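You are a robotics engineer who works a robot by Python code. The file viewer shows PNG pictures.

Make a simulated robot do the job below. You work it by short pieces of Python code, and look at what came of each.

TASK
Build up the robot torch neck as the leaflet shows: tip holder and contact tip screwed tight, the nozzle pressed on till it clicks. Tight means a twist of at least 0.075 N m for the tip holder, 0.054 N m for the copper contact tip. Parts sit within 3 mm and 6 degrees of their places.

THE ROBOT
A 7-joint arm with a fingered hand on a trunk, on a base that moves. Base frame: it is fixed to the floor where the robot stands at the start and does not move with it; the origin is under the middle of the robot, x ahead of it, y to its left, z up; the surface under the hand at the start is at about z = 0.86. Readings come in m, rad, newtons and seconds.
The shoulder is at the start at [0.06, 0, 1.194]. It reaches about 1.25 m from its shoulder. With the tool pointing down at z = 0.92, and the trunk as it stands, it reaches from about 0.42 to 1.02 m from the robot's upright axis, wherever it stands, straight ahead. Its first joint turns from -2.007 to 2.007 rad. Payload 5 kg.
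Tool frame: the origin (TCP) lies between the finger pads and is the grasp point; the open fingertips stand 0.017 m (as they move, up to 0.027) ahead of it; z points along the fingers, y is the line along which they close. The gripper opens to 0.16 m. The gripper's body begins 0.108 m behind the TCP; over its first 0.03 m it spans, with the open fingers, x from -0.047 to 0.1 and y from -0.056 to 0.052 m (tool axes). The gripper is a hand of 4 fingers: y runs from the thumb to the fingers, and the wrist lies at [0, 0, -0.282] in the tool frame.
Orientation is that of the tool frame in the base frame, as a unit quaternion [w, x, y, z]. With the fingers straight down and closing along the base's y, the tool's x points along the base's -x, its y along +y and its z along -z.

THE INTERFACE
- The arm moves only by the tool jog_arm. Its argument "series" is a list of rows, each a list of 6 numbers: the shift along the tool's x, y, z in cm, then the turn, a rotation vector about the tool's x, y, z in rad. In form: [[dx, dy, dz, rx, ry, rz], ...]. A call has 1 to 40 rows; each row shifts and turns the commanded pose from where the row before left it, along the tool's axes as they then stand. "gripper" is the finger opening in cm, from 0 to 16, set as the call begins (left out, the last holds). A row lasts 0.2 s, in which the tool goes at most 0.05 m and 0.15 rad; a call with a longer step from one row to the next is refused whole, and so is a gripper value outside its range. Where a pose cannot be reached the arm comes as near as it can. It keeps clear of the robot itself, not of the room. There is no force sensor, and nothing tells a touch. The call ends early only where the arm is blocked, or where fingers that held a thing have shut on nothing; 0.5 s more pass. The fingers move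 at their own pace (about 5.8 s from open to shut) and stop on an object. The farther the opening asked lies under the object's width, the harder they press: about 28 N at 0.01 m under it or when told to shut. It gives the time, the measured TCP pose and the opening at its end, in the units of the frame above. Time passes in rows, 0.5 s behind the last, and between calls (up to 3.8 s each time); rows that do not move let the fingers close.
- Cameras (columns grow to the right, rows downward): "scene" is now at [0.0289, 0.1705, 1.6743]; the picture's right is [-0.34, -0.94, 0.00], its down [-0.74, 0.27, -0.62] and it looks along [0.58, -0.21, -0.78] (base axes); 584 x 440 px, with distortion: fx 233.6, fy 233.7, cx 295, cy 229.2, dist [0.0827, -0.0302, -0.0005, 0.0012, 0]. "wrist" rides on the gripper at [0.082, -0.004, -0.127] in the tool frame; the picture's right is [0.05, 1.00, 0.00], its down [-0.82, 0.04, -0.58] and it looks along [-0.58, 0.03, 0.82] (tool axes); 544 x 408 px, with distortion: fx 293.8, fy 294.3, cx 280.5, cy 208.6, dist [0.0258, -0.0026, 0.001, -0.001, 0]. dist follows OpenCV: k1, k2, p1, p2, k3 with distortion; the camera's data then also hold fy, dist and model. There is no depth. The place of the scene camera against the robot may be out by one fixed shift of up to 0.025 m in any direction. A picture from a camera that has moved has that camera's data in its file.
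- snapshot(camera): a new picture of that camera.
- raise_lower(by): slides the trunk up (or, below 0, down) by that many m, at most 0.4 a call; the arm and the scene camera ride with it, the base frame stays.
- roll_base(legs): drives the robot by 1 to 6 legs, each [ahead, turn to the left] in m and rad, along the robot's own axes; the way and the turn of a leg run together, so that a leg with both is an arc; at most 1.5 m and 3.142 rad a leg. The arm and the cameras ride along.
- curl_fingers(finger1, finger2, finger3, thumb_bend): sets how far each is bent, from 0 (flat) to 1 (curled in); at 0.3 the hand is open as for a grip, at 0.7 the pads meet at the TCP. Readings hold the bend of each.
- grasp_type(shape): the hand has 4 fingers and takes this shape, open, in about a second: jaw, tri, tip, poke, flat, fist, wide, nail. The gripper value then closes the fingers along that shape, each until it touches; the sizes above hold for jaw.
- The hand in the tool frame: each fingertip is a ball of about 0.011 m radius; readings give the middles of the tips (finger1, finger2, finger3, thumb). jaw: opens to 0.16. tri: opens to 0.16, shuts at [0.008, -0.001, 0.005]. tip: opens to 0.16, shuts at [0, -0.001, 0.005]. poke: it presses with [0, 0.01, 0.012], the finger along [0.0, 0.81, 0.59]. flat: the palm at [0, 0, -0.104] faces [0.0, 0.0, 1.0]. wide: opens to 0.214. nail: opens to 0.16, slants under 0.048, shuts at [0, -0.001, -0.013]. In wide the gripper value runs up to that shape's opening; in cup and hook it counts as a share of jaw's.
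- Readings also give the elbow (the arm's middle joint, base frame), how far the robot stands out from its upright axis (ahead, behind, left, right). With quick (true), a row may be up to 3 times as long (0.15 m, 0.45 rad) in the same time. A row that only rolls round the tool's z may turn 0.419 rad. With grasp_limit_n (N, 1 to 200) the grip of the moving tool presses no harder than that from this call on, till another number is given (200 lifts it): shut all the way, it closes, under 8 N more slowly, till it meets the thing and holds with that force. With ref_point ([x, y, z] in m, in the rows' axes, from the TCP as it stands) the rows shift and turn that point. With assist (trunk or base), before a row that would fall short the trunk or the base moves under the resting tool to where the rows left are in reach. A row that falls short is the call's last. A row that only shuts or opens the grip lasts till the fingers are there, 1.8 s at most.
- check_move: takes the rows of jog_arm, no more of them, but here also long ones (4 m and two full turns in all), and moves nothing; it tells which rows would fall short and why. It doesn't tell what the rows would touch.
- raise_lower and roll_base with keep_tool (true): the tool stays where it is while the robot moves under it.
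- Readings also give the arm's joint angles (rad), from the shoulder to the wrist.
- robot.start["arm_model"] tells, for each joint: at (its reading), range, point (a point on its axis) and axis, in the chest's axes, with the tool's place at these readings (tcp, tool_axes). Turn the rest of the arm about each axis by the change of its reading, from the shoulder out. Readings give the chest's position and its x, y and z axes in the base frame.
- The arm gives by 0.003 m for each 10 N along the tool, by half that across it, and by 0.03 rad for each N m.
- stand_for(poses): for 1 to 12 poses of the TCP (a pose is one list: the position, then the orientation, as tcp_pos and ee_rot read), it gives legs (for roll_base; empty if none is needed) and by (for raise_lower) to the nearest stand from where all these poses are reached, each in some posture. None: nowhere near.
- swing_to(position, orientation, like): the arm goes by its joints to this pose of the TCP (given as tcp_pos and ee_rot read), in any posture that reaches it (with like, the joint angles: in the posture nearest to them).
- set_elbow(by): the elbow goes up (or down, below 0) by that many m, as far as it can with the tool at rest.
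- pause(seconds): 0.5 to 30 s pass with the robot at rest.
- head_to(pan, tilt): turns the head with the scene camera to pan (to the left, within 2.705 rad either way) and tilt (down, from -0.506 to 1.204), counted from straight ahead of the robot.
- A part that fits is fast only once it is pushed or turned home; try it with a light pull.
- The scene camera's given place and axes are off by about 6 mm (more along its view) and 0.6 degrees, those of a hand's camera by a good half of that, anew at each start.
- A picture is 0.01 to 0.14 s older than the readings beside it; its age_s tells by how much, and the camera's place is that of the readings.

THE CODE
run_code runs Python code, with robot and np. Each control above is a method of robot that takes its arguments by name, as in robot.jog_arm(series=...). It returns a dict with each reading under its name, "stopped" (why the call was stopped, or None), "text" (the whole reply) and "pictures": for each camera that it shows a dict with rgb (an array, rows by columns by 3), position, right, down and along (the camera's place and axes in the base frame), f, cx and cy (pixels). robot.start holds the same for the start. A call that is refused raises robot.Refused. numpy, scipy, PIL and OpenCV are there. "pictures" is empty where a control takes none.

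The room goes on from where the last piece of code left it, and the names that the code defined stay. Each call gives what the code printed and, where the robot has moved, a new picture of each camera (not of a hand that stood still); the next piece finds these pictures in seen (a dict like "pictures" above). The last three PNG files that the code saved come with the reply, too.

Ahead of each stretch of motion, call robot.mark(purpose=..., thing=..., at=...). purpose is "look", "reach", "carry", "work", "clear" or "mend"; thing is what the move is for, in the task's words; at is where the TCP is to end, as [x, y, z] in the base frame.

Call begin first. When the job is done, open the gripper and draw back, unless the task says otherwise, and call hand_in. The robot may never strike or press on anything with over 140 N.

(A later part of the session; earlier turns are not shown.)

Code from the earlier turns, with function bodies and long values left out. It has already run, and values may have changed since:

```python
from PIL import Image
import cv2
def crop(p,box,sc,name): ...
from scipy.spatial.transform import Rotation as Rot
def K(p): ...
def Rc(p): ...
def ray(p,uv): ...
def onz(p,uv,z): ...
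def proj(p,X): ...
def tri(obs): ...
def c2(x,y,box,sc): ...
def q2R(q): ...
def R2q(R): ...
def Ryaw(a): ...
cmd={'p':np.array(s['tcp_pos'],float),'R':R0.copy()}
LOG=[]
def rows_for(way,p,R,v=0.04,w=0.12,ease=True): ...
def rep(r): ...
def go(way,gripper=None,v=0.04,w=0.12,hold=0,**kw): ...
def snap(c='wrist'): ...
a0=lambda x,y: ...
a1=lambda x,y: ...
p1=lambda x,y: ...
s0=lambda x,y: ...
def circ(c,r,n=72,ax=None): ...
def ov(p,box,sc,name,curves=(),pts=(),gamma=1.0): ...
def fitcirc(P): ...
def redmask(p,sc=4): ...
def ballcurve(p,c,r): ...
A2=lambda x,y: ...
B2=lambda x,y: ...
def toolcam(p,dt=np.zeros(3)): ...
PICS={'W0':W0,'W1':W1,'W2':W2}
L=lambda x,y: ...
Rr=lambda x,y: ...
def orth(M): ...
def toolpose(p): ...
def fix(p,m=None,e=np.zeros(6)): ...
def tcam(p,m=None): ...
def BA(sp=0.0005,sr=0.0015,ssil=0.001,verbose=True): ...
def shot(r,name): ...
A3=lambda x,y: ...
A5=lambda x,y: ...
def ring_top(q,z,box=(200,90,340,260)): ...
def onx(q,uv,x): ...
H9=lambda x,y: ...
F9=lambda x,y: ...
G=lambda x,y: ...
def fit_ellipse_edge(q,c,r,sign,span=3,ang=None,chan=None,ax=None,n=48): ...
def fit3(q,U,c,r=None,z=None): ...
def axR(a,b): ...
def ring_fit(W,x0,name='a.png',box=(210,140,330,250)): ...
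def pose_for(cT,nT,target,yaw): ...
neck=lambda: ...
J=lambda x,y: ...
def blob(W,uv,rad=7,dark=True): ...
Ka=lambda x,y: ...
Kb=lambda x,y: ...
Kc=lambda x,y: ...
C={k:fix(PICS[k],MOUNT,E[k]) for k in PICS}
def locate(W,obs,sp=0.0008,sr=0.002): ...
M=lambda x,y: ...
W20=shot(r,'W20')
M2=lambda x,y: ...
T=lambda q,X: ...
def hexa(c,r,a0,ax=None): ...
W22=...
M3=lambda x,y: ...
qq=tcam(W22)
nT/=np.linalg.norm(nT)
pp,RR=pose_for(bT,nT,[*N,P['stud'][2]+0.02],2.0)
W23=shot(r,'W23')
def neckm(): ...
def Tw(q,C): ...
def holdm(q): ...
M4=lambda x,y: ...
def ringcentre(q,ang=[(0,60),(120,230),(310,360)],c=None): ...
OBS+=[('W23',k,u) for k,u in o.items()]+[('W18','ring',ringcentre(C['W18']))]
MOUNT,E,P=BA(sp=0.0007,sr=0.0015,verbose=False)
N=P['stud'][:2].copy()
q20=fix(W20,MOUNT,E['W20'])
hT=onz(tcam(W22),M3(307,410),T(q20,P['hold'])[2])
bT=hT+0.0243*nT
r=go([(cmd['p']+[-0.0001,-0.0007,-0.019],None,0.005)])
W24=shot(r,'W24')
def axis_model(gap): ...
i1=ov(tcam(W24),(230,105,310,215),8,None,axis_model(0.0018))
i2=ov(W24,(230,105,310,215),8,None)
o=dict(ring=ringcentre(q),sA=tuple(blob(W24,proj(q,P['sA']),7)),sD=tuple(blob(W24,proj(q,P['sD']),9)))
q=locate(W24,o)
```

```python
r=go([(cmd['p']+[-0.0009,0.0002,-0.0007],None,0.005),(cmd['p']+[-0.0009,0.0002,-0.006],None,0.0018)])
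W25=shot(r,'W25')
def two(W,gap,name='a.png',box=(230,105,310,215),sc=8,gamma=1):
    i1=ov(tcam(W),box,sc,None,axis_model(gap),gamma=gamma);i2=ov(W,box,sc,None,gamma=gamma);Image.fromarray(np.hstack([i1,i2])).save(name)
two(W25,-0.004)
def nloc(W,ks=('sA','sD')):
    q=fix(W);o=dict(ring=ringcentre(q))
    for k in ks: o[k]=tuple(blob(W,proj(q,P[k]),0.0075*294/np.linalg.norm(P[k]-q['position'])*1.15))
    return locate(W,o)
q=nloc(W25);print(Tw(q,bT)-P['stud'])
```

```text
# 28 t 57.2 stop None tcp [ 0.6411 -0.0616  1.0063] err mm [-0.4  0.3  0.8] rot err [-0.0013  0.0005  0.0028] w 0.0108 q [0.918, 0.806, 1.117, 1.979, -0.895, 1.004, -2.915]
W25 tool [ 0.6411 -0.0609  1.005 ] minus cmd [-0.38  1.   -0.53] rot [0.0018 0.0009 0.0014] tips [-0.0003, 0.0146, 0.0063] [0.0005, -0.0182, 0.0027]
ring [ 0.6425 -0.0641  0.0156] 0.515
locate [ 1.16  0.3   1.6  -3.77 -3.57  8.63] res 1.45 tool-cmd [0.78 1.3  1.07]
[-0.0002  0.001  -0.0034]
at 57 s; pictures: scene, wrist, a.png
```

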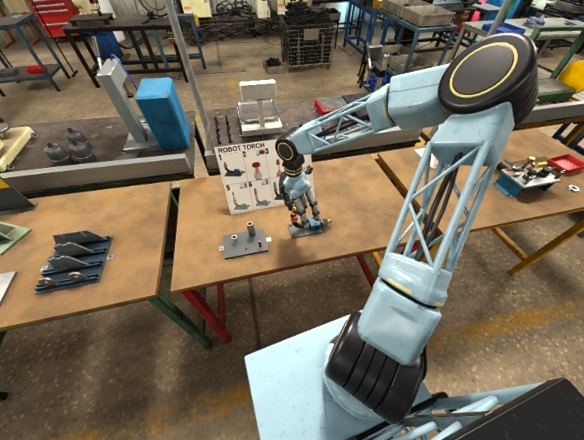

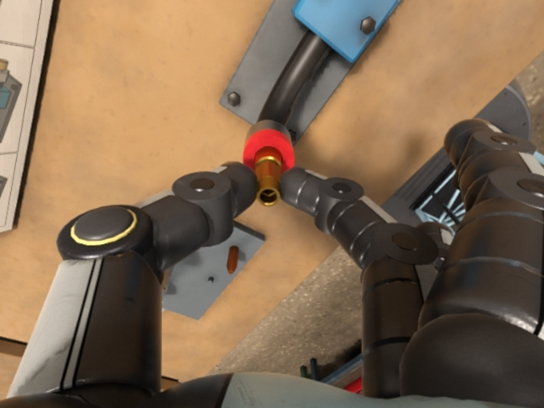

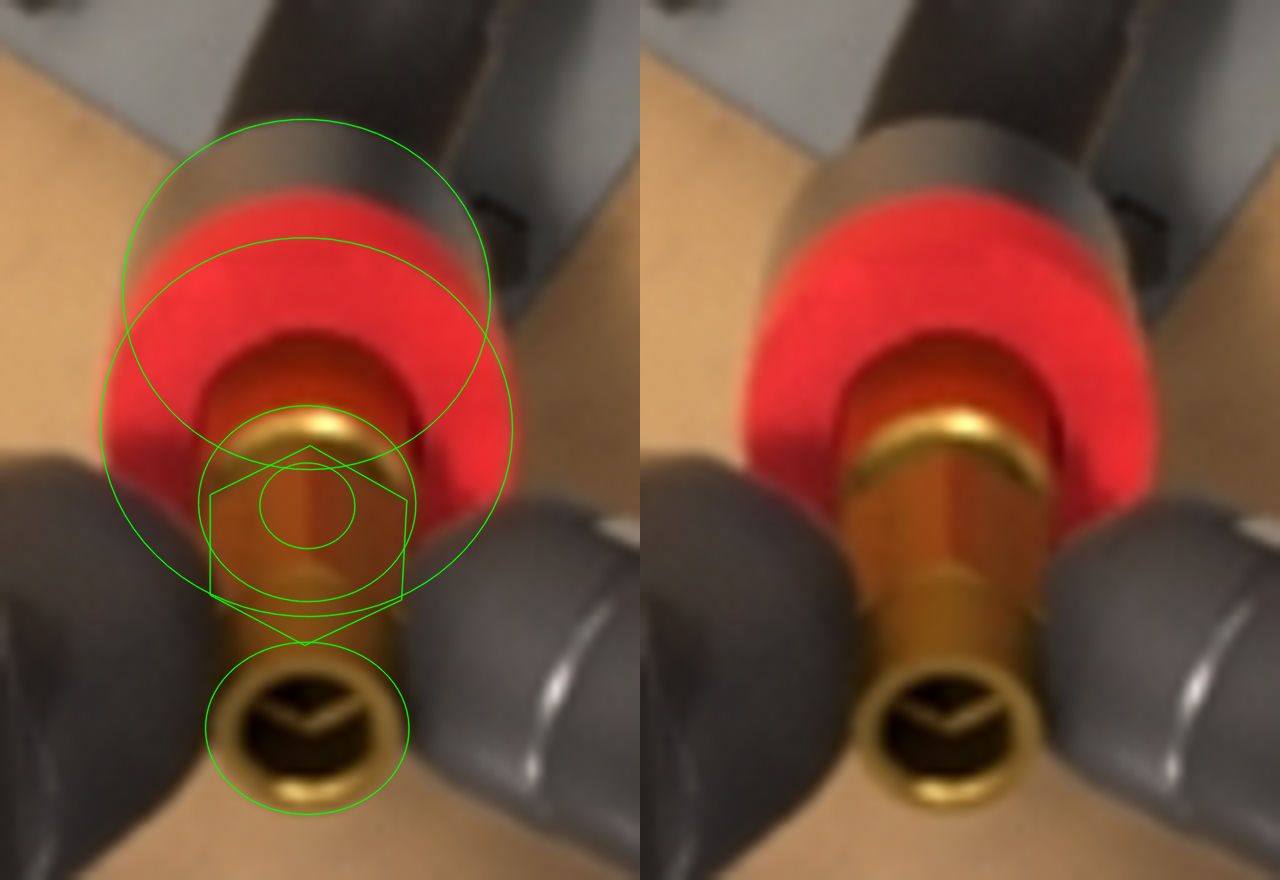

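```python
r=go([(cmd['p']+[0,0,-0.005],None,0.0017)])
W26=shot(r,'W26');two(W26,-0.009)
def shift(Wa,Wb,box):
    a=cv2.cvtColor(Wa['rgb'],cv2.COLOR_RGB2GRAY).astype(np.float32);b=cv2.cvtColor(Wb['rgb'],cv2.COLOR_RGB2GRAY).astype(np.float32)
    Mx=np.array([[1,0,box[0]],[0,1,box[1]]],np.float32)
    cc,Mx=cv2.findTransformECC(a[box[1]:box[3],box[0]:box[2]],b,Mx,cv2.MOTION_AFFINE if box[2]-box[0]>40 else cv2.MOTION_TRANSLATION,(3,100,1e-6),None,3)
    c=np.array([(box[2]-box[0])/2,(box[3]-box[1])/2]);return Mx@np.r_[c,1]-c-box[:2],round(cc,3)
for a,b in ((W24,W25),(W25,W26)): print('neck',shift(a,b,(245,112,295,150)),'holder',shift(a,b,(253,182,285,210)))
```

```text
# 29 t 58.0 stop None tcp [ 0.6419 -0.061   1.0029] err mm [0.4 0.9 2.4] rot err [-0.0007 -0.0023  0.0028] w 0.0113 q [0.916, 0.808, 1.114, 1.981, -0.899, 0.998, -2.913]
W26 tool [ 0.6412 -0.0604  1.0037] minus cmd [-0.32  1.49  3.19] rot [ 0.0012 -0.0023  0.0021] tips [-0.0003, 0.0146, 0.0063] [0.0005, -0.0182, 0.0027]
neck (array([-0.6973,  1.7509]), 0.996) holder (array([-0.0502,  0.3828]), 0.997)
neck (array([0.23  , 1.1016]), 0.999) holder (array([-0.1372,  1.8866]), 0.995)
at 58 s; pictures: scene, wrist, a.png
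```

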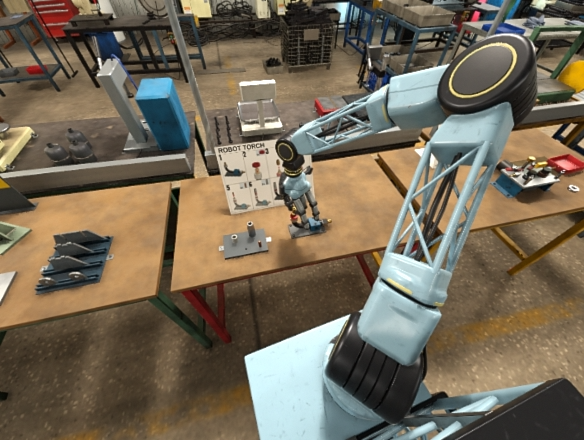

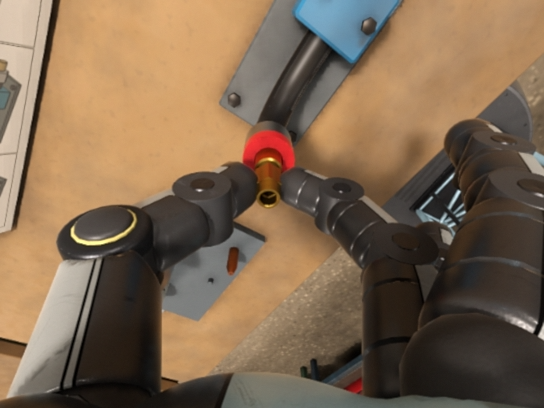

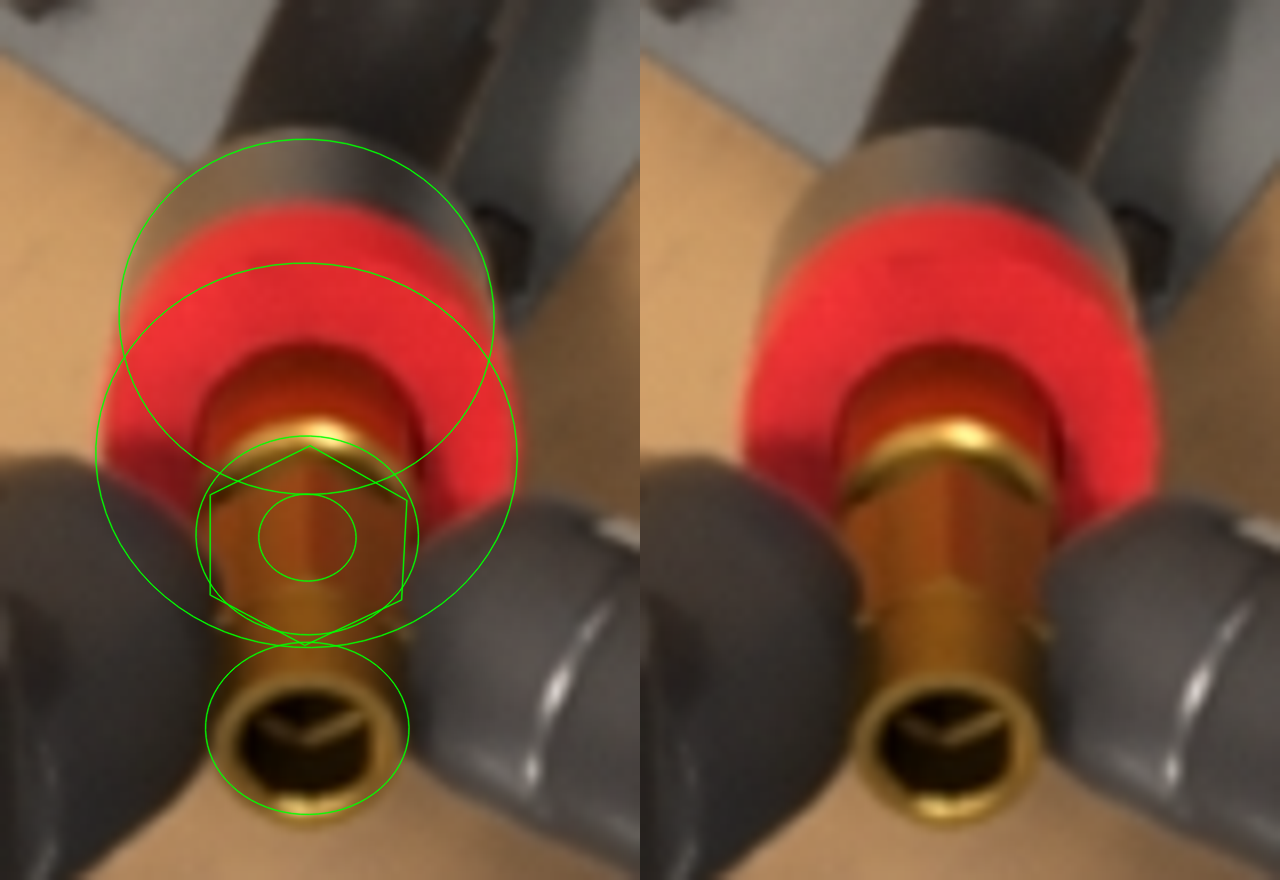

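```python
def turn(ang,dz,step=0.148,centre=None,**kw):
    c=cmd['p']+cmd['R']@bT if centre is None else np.array(centre)
    n=int(np.ceil(abs(ang)/step));way=[]
    for i in range(1,n+1):
        Z=Rot.from_euler('z',ang*i/n).as_matrix();way.append((c+Z@(cmd['p']-c)+[0,0,dz*i/n],Z@cmd['R']))
    return go(way,w=step+0.001,**kw)
YAW=2.0
robot.mark(purpose='work',thing='tip holder',at=[float(N[0]),float(N[1]),0.998])
r=turn(-2.0,0.0);YAW-=2.0
W27=shot(r,'W27');two(W27,-0.007)
```

```text
# 30 t 61.2 stop None tcp [ 0.6411 -0.0604  1.0029] err mm [-0.6  1.5  2.4] rot err [-0.002 -0.002  0.002] w 0.0114 q [0.665, 0.572, 0.684, 1.998, -0.482, 0.74, -1.269]
W27 tool [ 0.6431 -0.0619  1.0022] minus cmd [ 1.44 -0.06  1.65] rot [-0.0021 -0.0033 -0.001 ] tips [-0.0003, 0.0146, 0.0063] [0.0005, -0.0182, 0.0027]
at 61 s; pictures: scene, wrist, a.png
```

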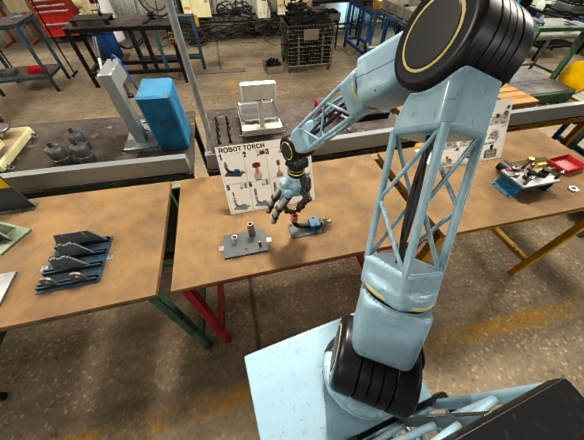

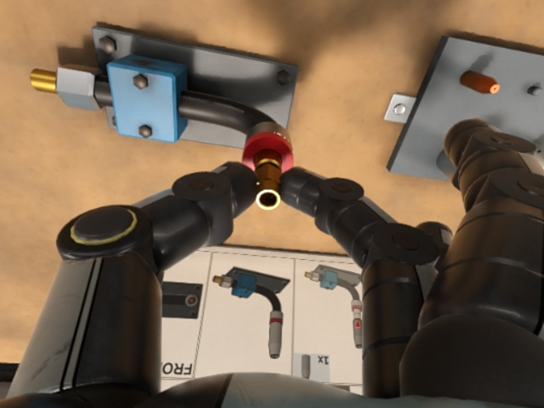

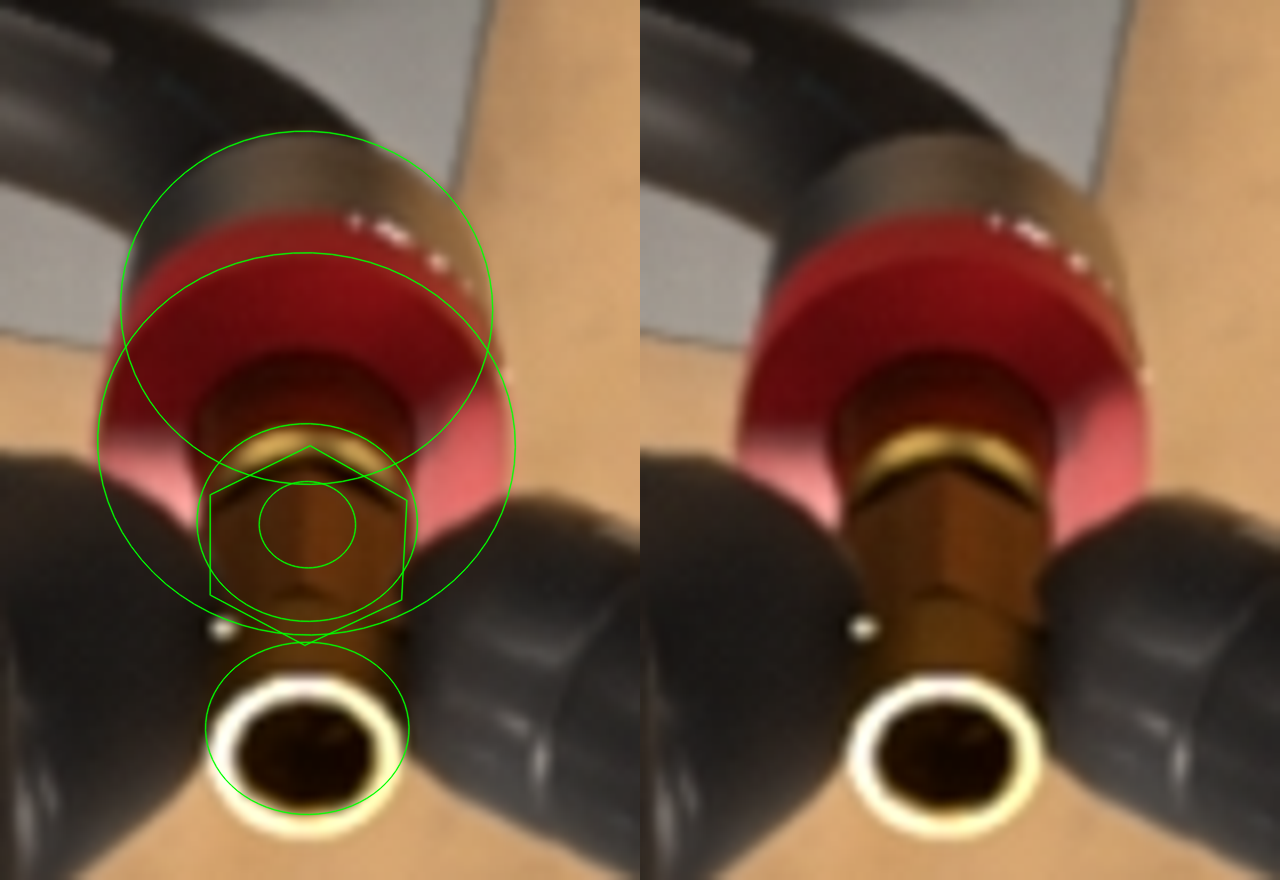

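```python
a=-(2*np.pi-2.0);r=turn(a,0.0);YAW+=a
W28=shot(r,'W28')
def side(Ws,box=(230,105,310,215),sc=8,name='a.png',gamma=1): Image.fromarray(np.hstack([ov(W,box,sc,None,gamma=gamma) for W in Ws])).save(name)
side([W26,W28]);print('neck',shift(W26,W28,(245,112,295,150)),'holder',shift(W26,W28,(253,182,285,210)));print(r['text'])
```

```text
# 31 t 67.3 stop None tcp [ 0.6419 -0.0613  1.0019] err mm [0.4 0.6 1.4] rot err [ 0.0009 -0.0034  0.0011] w 0.0112 q [-0.243, 0.518, -0.422, 1.983, 0.284, 0.726, 2.363]
W28 tool [ 0.6413 -0.0605  1.0024] minus cmd [-0.21  1.43  1.85] rot [ 0.0017 -0.004  -0.0021] tips [-0.0003, 0.0146, 0.0063] [0.0005, -0.0182, 0.0027]
neck (array([0.4246, 0.9203]), 0.998) holder (array([0.2346, 0.4429]), 0.996)
time: 67.3
tcp_pos: [0.6419, -0.0613, 1.0019]
ee_rot: [0.013, 0.842, -0.54, -0.008]
width: 0.0112
shape: tip
bend: [0.28, 0.69, 0.25, 0.67]
fingertips: [[0.0298, 0.0938, 0.0038], [-0.0003, 0.0146, 0.0063], [-0.0304, 0.0975, 0.0038], [0.0005, -0.0182, 0.0027]]
joint angles: [-0.243, 0.518, -0.422, 1.983, 0.284, 0.726, 2.363]
elbow: [0.3394, 0.0498, 1.6079]
joints allow a turn about the tool's z of: [1.396, -6.283]
trunk travel left (down, up): [-0.549, 0.441]
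robot x, y, heading: [0.0006, 0.001, -0.0]
stands out: [0.717, 0.31, 0.35, 0.35]
chest position: [0.0006, -0.0003, 1.1932]
chest axes: [[1.0, 0.0, 0.0002], [0.0, 1.0, -0.0001], [-0.0002, 0.0001, 1.0]]
head pan, tilt: [-0.351, 0.901]
at 67 s; pictures: scene, wrist, a.png
```

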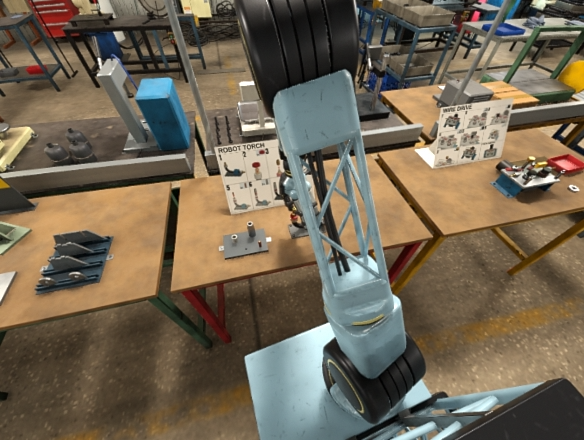

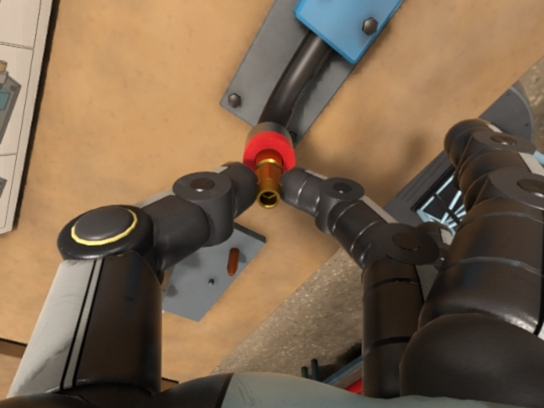

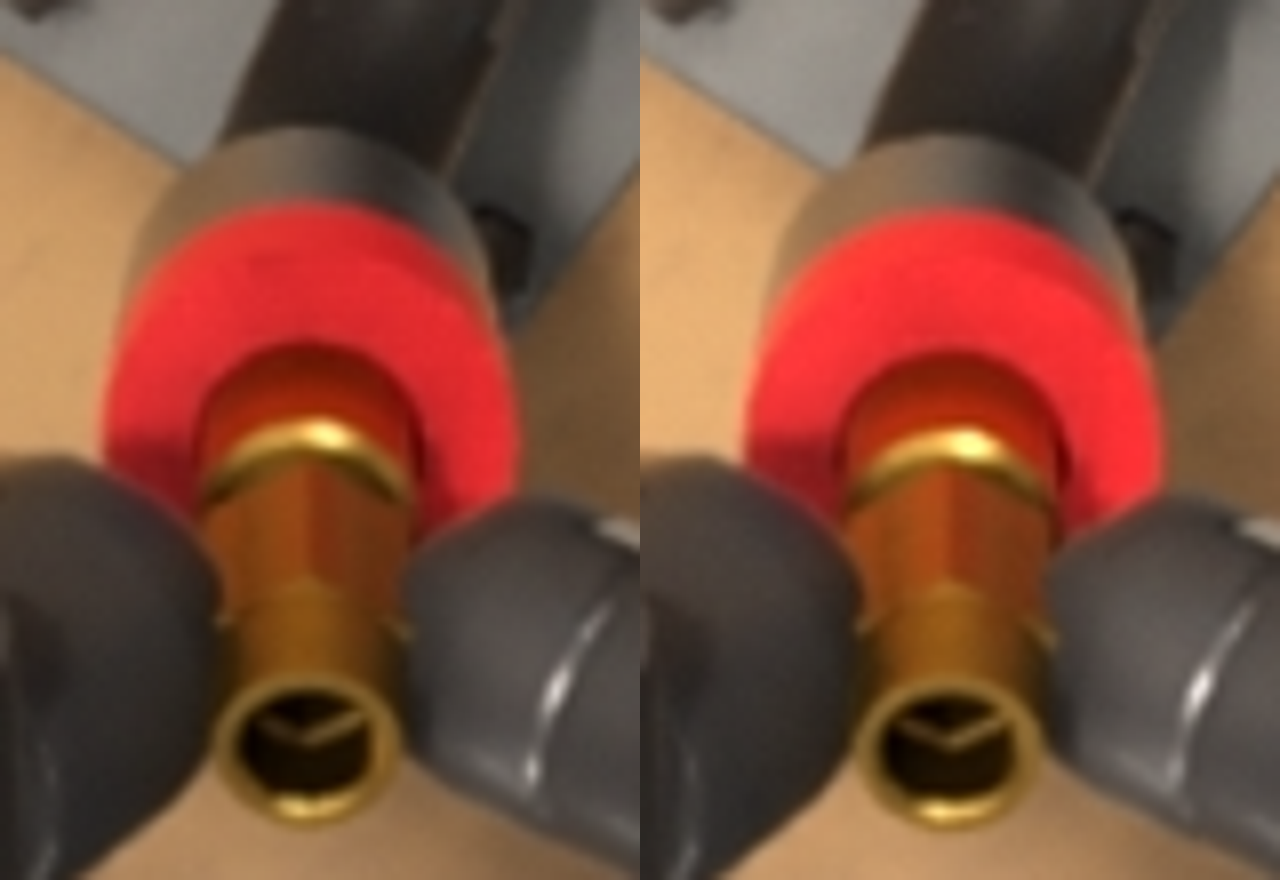

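```python
r=turn(-np.pi/3,0.0);YAW-=np.pi/3
AX=(cmd['p']+cmd['R']@bT)[:2];print(AX,YAW)
r=go([([*AX,1.001],Ryaw(YAW))],gripper=3.0,hold=2)
W29=shot(r,'W29')
def roll(ang,dz=0,step=0.41,**kw):
    """turn about the tool's z; ang>0 is clockwise from above; eased at both ends"""
    global YAW
    n=int(np.ceil(abs(ang)/step+1));w=np.ones(n);w[0]=w[-1]=0.5;w/=w.sum()
    rows=[[0,0,0,0,0,float(ang*x)] for x in w]
    if dz: rows=[[0,0,float(-dz*100),0,0,0]]+rows
    r=robot.jog_arm(series=rows,**kw);YAW-=ang
    cmd['p']=cmd['p']+cmd['R']@[0,0,-dz];cmd['R']=cmd['R']@Rot.from_euler('z',ang).as_matrix()
    LOG.append(r);print('#',len(LOG)-1,end=' ');rep(r);return r
r=roll(-7*np.pi/3)
W30=shot(r,'W30');side([W29,W30])
```

```text
# 32 t 69.4 stop None tcp [ 0.6418 -0.0609  1.0018] err mm [0.2 0.9 1.3] rot err [ 0.005  -0.0014 -0.0014] w 0.0111 q [-0.604, 0.695, -0.939, 1.983, 0.75, 0.892, 3.007]
[ 0.6416 -0.0619] -5.330382858376184
# 33 t 70.5 stop None tcp [ 0.6405 -0.0624  1.0014] err mm [-1.1 -0.5  0.4] rot err [0.0044 0.0045 0.0004] w 0.0291 q [-0.639, 0.703, -0.974, 2.002, 0.782, 0.869, 2.985]
W29 tool [ 0.6414 -0.0612  1.001 ] minus cmd [-0.19  0.71  0.04] rot [ 0.0052  0.0029 -0.0013] tips [0.0005, 0.0235, 0.0064] [0.0001, -0.0269, 0.0044]
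# 34 t 75.4 stop None tcp [ 0.6429 -0.0613  1.0004] err mm [ 1.3  0.6 -0.6] rot err [-0.0044  0.0005 -0.0017] w 0.0317 q [0.841, 0.696, 0.962, 2.004, -0.775, 0.859, -3.009]
W30 tool [ 0.6415 -0.0612  1.001 ] minus cmd [-0.13  0.77 -0.03] rot [-0.0018  0.0002 -0.0006] tips [0.0007, 0.0246, 0.0062] [0.0004, -0.0278, 0.0046]
at 75 s; pictures: scene, wrist, a.png
```

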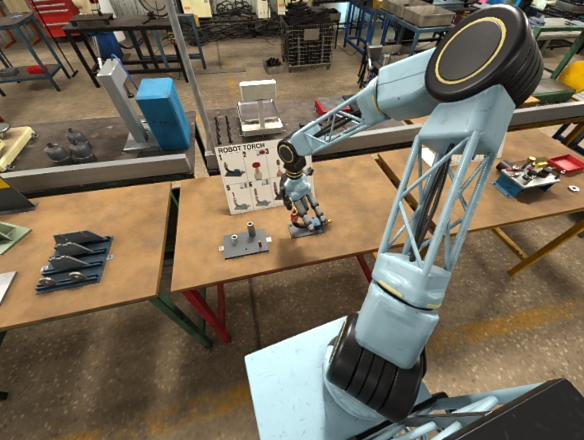

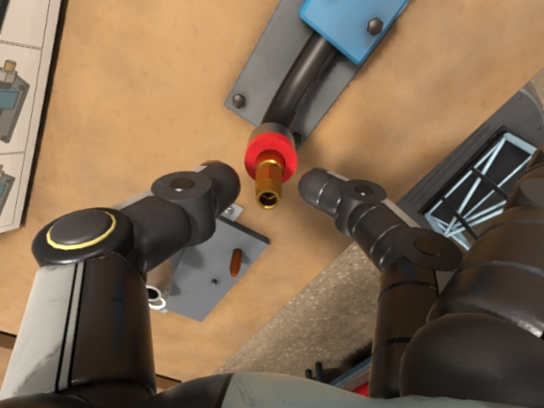

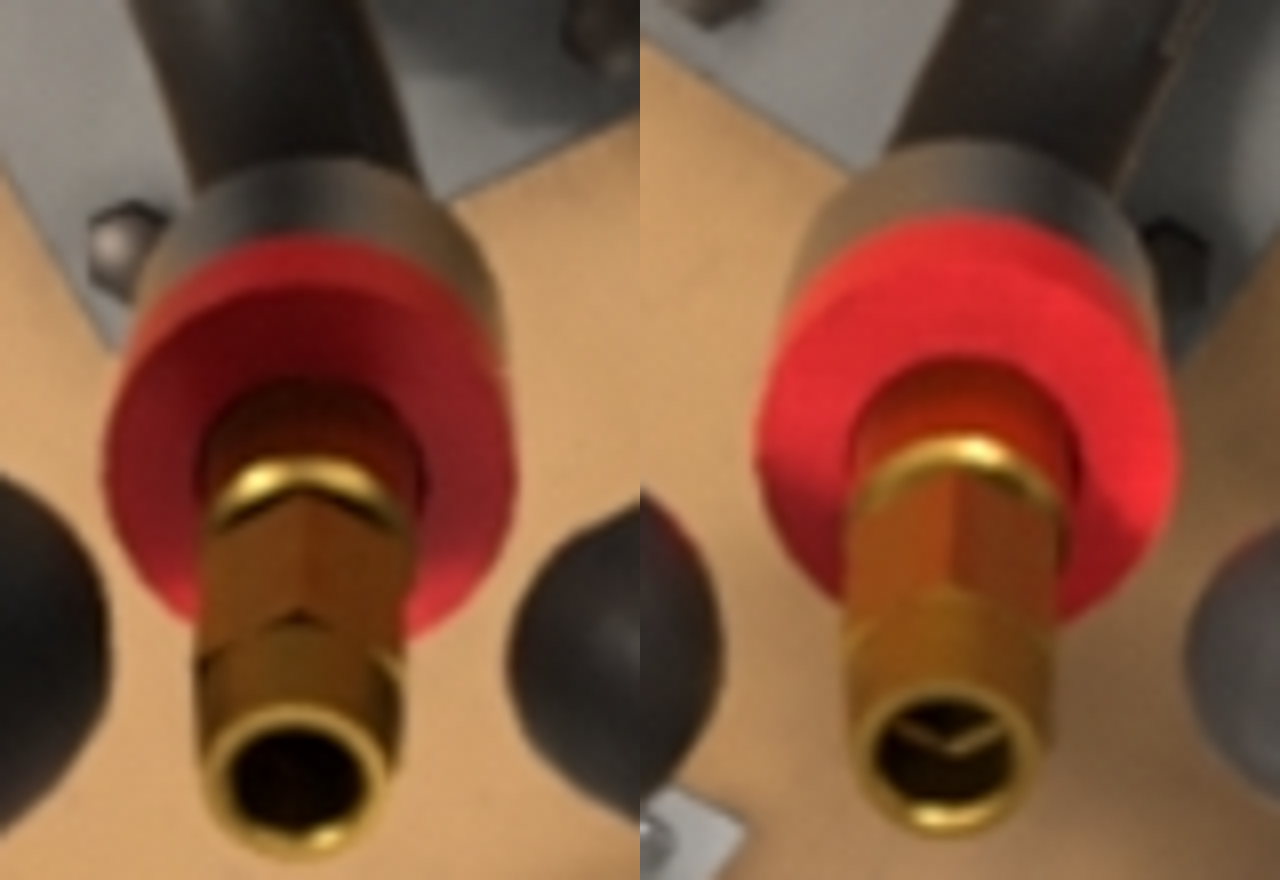

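```python
M5=lambda x,y:c2(x,y,(230,105),8)
def axis_err(W,uv,ztop):
    q=fix(W);X=onz(q,uv,ztop);print('in tool',T(q,X),'world off',(X-q['t'])[:2],'world',X);return X-q['t']
for W,u in ((W26,(306,748)),(W27,(305,756)),(W28,(308,752)),(W29,(298,781)),(W30,(305,757))): axis_err(W,M5(*u),1.009)
def marks(W,ks):
    q=fix(W);return {k:tuple(blob(W,proj(q,P[k]),0.0075*294/np.linalg.norm(P[k]-q['position'])*1.15)) for k in ks}
def zon(q,uv):
    d=ray(q,uv);s_=((N-q['position'][:2])@d[:2])/(d[:2]@d[:2]);return q['position']+s_*d
ov(fix(W29),(0,0,544,408),2.2,'a.png',pts=[P[k] for k in P if k not in('hold','red')]);
ov(fix(W30),(0,0,544,408),2.2,'b.png',pts=[P[k] for k in P if k not in('hold','red')]);
```

```text
in tool [-0.001   0.0001 -0.0053] world off [-0.0003  0.0009] world [ 0.6408 -0.0595  1.009 ]
in tool [-0.0006  0.     -0.0068] world off [ 0.0005 -0.0002] world [ 0.6437 -0.0621  1.009 ]
in tool [-0.0004  0.0002 -0.0066] world off [-0.0002  0.0003] world [ 0.6411 -0.0601  1.009 ]
in tool [-0.0017 -0.0003 -0.008 ] world off [0.0013 0.0012] world [ 0.6427 -0.0601  1.009 ]
in tool [ 0.0001  0.0001 -0.008 ] world off [-0.     -0.0001] world [ 0.6415 -0.0613  1.009 ]
at 75 s; pictures: a.png, b.png
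```

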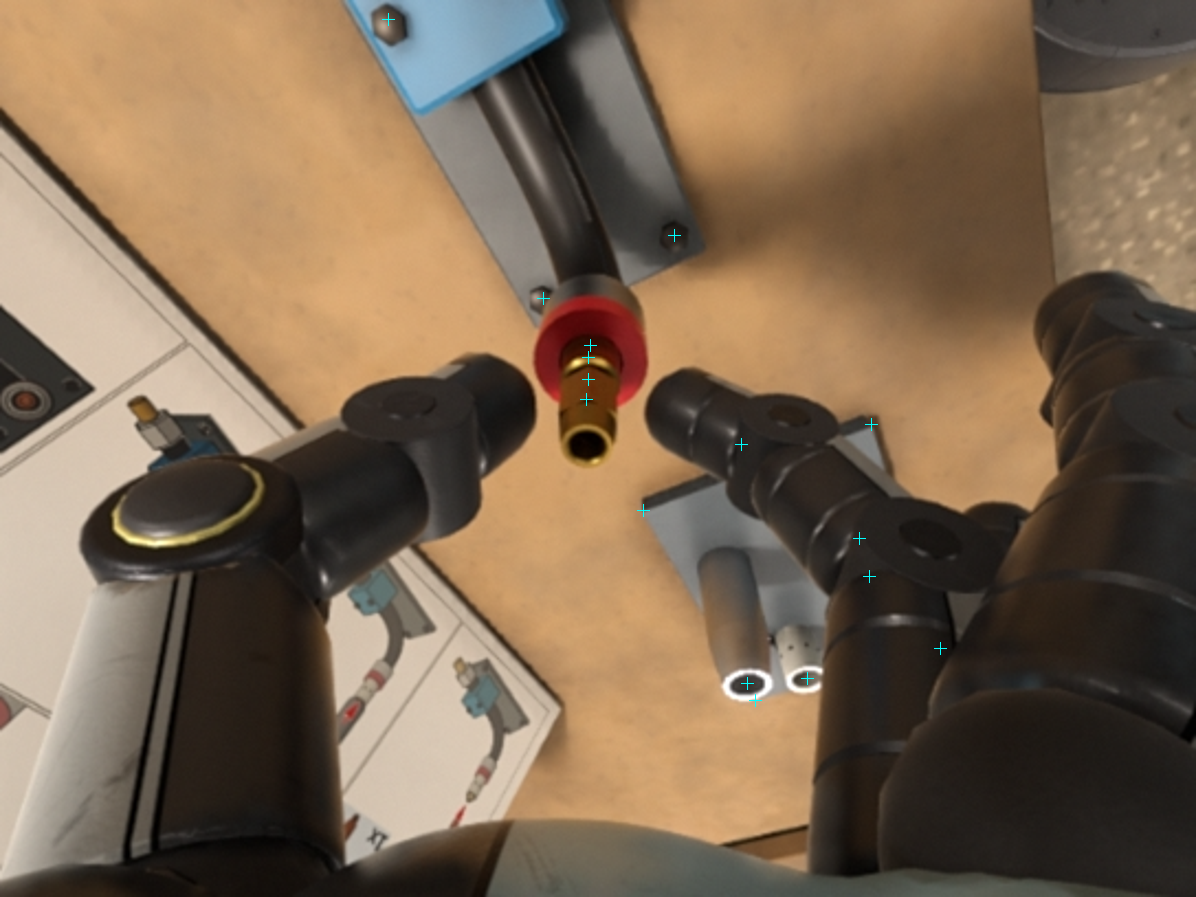

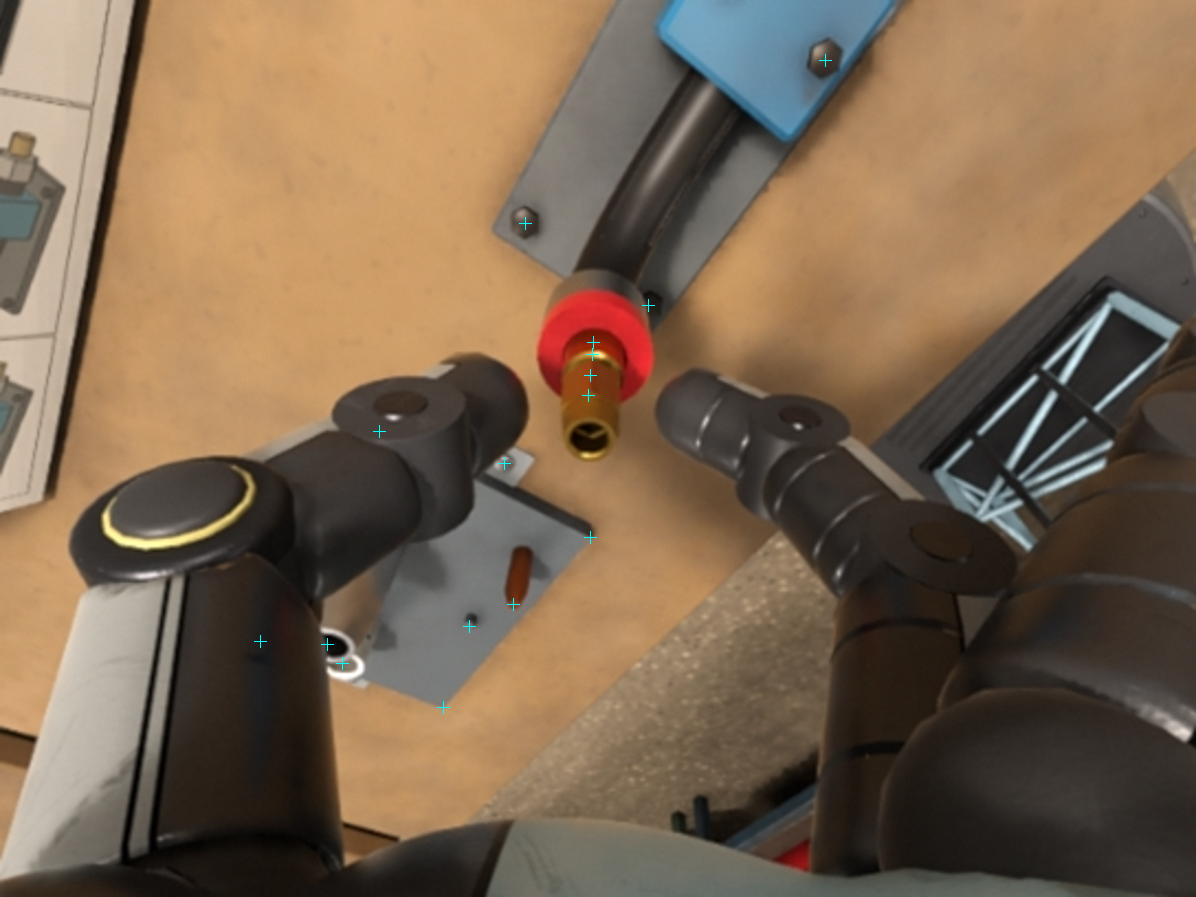

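```python
robot.mark(purpose='work',thing='tip holder',at=[float(AX[0]),float(AX[1]),1.0])
r=go([],gripper=0,hold=1,grasp_limit_n=10)
r=roll(np.pi,dz=-0.0008,step=0.3);W31=shot(r,'W31')
side([W30,W31],gamma=0.8)
```

```text
# 35 t 77.3 stop None tcp [ 0.6429 -0.0612  1.0003] err mm [ 1.3  0.7 -0.7] rot err [-0.0044  0.0005 -0.0017] w 0.0097 q [0.841, 0.696, 0.96, 2.004, -0.773, 0.859, -3.009]
# 36 t 80.3 stop None tcp [ 0.6429 -0.0605  1.0003] err mm [1.3 1.4 0.1] rot err [ 0.0038  0.0023 -0.0089] w 0.0103 q [0.321, 0.489, 0.264, 2.0, -0.192, 0.677, -0.354]
W31 tool [ 0.6423 -0.0625  1.0003] minus cmd [ 0.69 -0.57  0.13] rot [ 0.002   0.0005 -0.0111] tips [0.0005, 0.0145, 0.0062] [0.0004, -0.0176, 0.0037]
at 80 s; pictures: scene, wrist, a.png
```

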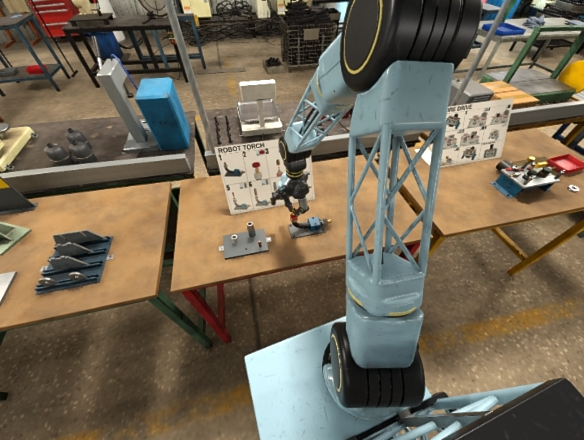

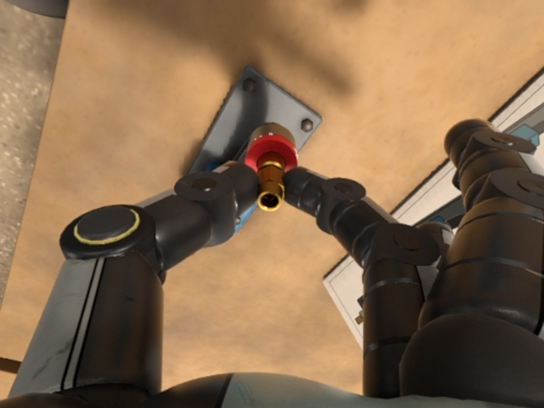

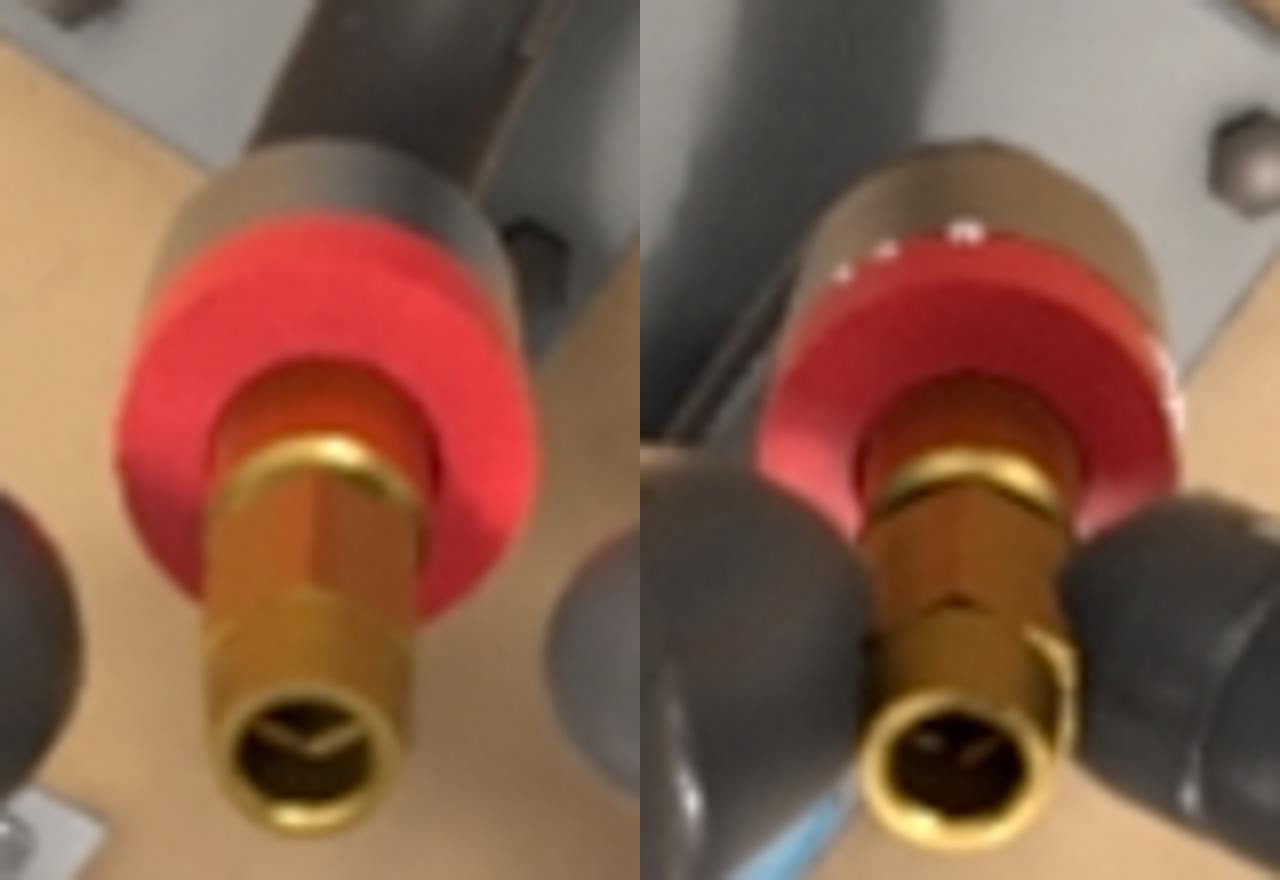

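```python
r=roll(4*np.pi/3,dz=-0.0007,step=0.3);W32=shot(r,'W32')
side([W29,W32],gamma=0.8);print('neck',shift(W29,W32,(245,122,295,158)),'holder',shift(W29,W32,(257,190,278,214)),'core edge',shift(W29,W32,(258,157,279,165)))
```

```text
# 37 t 83.9 stop None tcp [ 0.6405 -0.0609  0.9999] err mm [-1.1  1.   0.4] rot err [ 0.     -0.     -0.0058] w 0.0102 q [-0.616, 0.682, -0.932, 2.004, 0.749, 0.84, 3.019]
W32 tool [ 0.6423 -0.0602  0.9975] minus cmd [ 0.69  1.72 -2.03] rot [ 0.0032 -0.0011 -0.0066] tips [0.0003, 0.0139, 0.0062] [0.0007, -0.018, 0.0042]
neck (array([ 1.0058, -0.3463]), 0.996) holder (array([ 0.6585, -1.3848]), 0.988) core edge (array([ 0.5541, -0.2486]), 0.994)
at 84 s; pictures: scene, wrist, a.png
```

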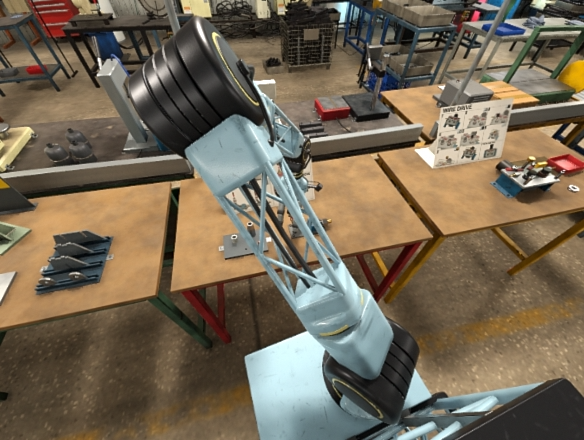

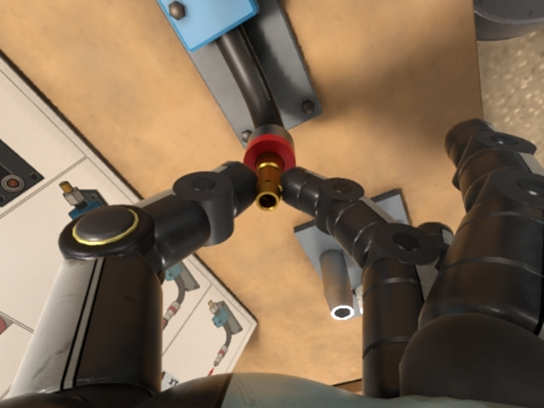

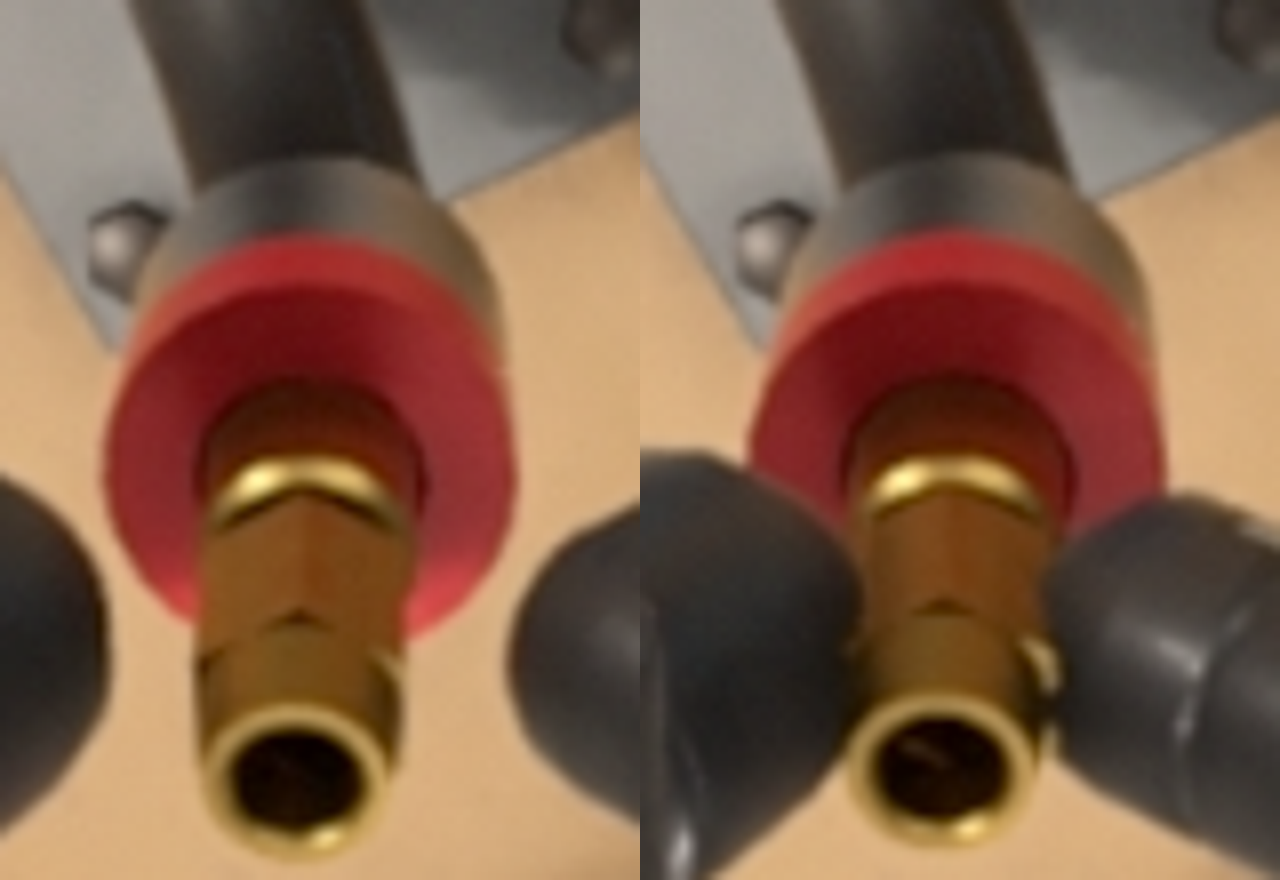

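```python
def rewind(ang=7*np.pi/3,op=2.8):
    go([],gripper=op,hold=1);return roll(-ang)
r=rewind();W33=shot(r,'W33')
r=go([],gripper=0,hold=1,grasp_limit_n=10)
r=roll(7*np.pi/6,dz=-0.0006,step=0.33);W34=shot(r,'W34')
side([W33,W34],gamma=0.8)
print('holder',shift(W30,W33,(257,187,279,211)),'core edge',shift(W30,W33,(260,154,281,162)))
```

```text
# 38 t 85.6 stop None tcp [ 0.6401 -0.0611  0.9999] err mm [-1.5  0.8  0.4] rot err [-0.0018 -0.0009  0.0004] w 0.0274 q [-0.614, 0.682, -0.932, 2.004, 0.745, 0.84, 3.016]
# 39 t 90.3 stop None tcp [ 0.64   -0.0614  1.0003] err mm [-1.6  0.5  0.8] rot err [-0.0017  0.0011  0.0011] w 0.0275 q [0.84, 0.696, 0.955, 2.004, -0.77, 0.855, -3.019]
W33 tool [ 0.641  -0.0609  0.9997] minus cmd [-0.58  1.01  0.24] rot [0.0021 0.0022 0.0034] tips [-0.0003, 0.0242, 0.006] [-0.0001, -0.027, 0.0039]
# 40 t 92.0 stop None tcp [ 0.642  -0.0605  0.9987] err mm [ 0.4  1.4 -0.8] rot err [-0.0017  0.0011 -0.0017] w 0.0099 q [0.836, 0.696, 0.951, 2.004, -0.77, 0.853, -3.016]
# 41 t 95.3 stop None tcp [ 0.6424 -0.0603  0.9982] err mm [ 0.8  1.6 -0.7] rot err [ 0.0012 -0.0043 -0.0117] w 0.0096 q [0.22, 0.48, 0.14, 2.007, -0.103, 0.656, 0.091]
W34 tool [ 0.6422 -0.0618  0.9983] minus cmd [ 0.64  0.09 -0.55] rot [ 0.0004 -0.0054 -0.0118] tips [0.0007, 0.0148, 0.005] [0.0001, -0.017, 0.0044]
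holder (array([-1.9861,  0.9423]), 0.986) core edge (array([-1.6883,  1.8295]), 0.996)
at 95 s; pictures: scene, wrist, a.png
```

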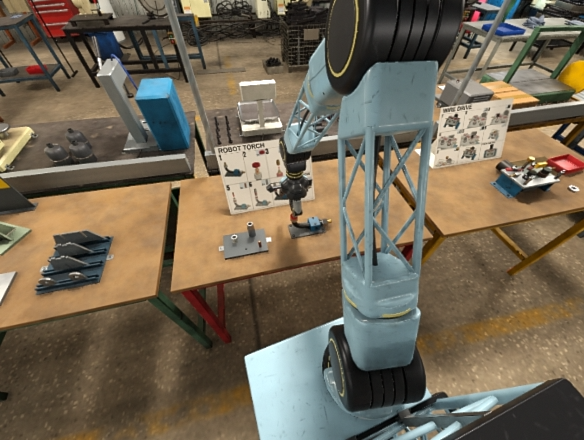

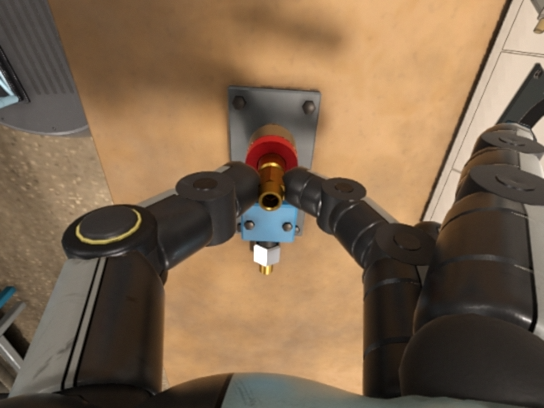

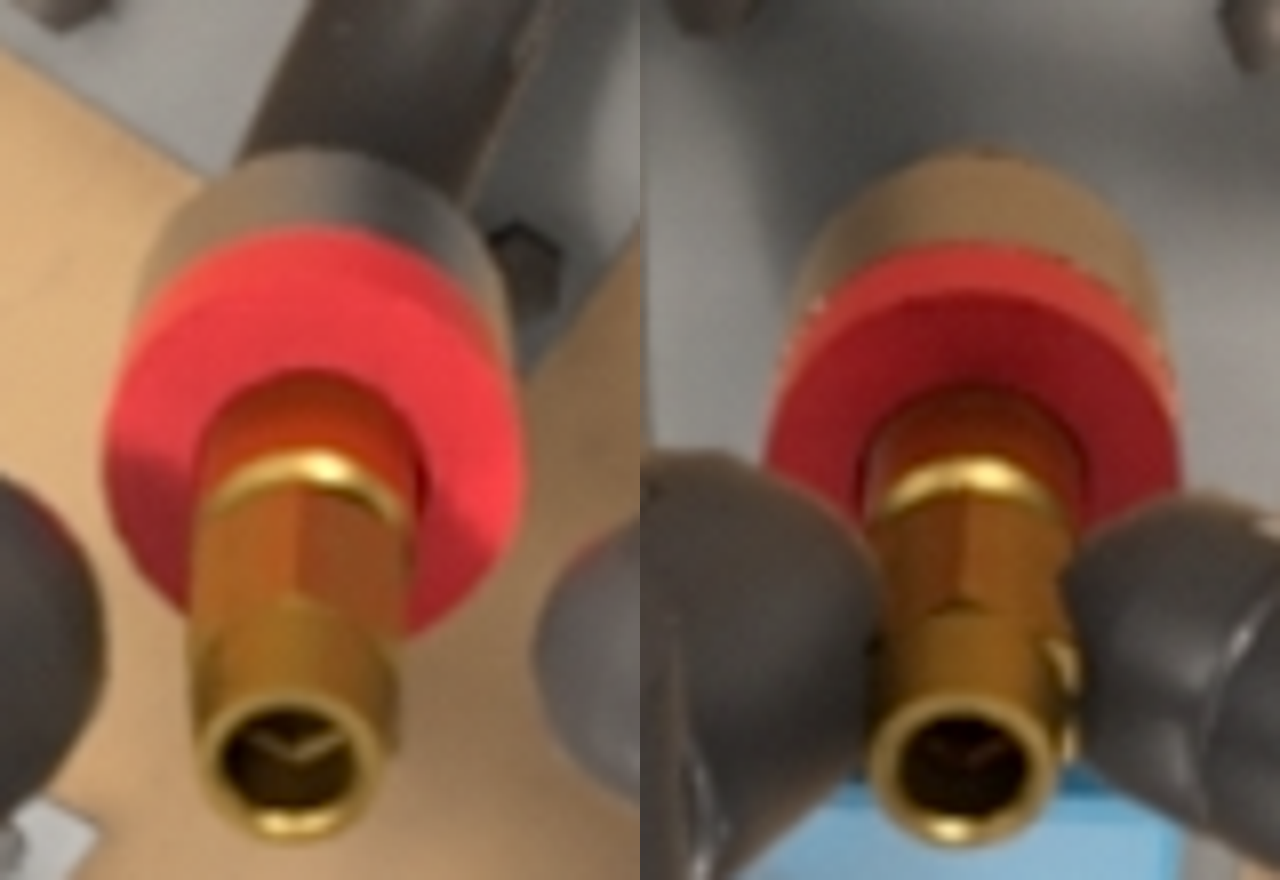

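```python
r=roll(7*np.pi/6,dz=-0.0006,step=0.33);W35=shot(r,'W35')
side([W32,W35],gamma=0.8);print('holder',shift(W32,W35,(257,189,279,213)),'core edge',shift(W32,W35,(259,157,280,164)))
```

```text
# 42 t 98.5 stop None tcp [ 0.6408 -0.062   0.9978] err mm [-0.8 -0.1 -0.5] rot err [ 0.0009 -0.0018 -0.0103] w 0.0091 q [-0.613, 0.684, -0.929, 2.005, 0.75, 0.836, 3.023]
W35 tool [ 0.6415 -0.0605  0.9983] minus cmd [-0.07  1.39 -0.03] rot [ 0.0006 -0.0007 -0.011 ] tips [-0.0001, 0.0134, 0.0056] [0.0, -0.0181, 0.0042]
holder (array([0.1456, 0.0996]), 0.999) core edge (array([-0.0451,  1.2747]), 0.991)
at 98 s; pictures: scene, wrist, a.png
```

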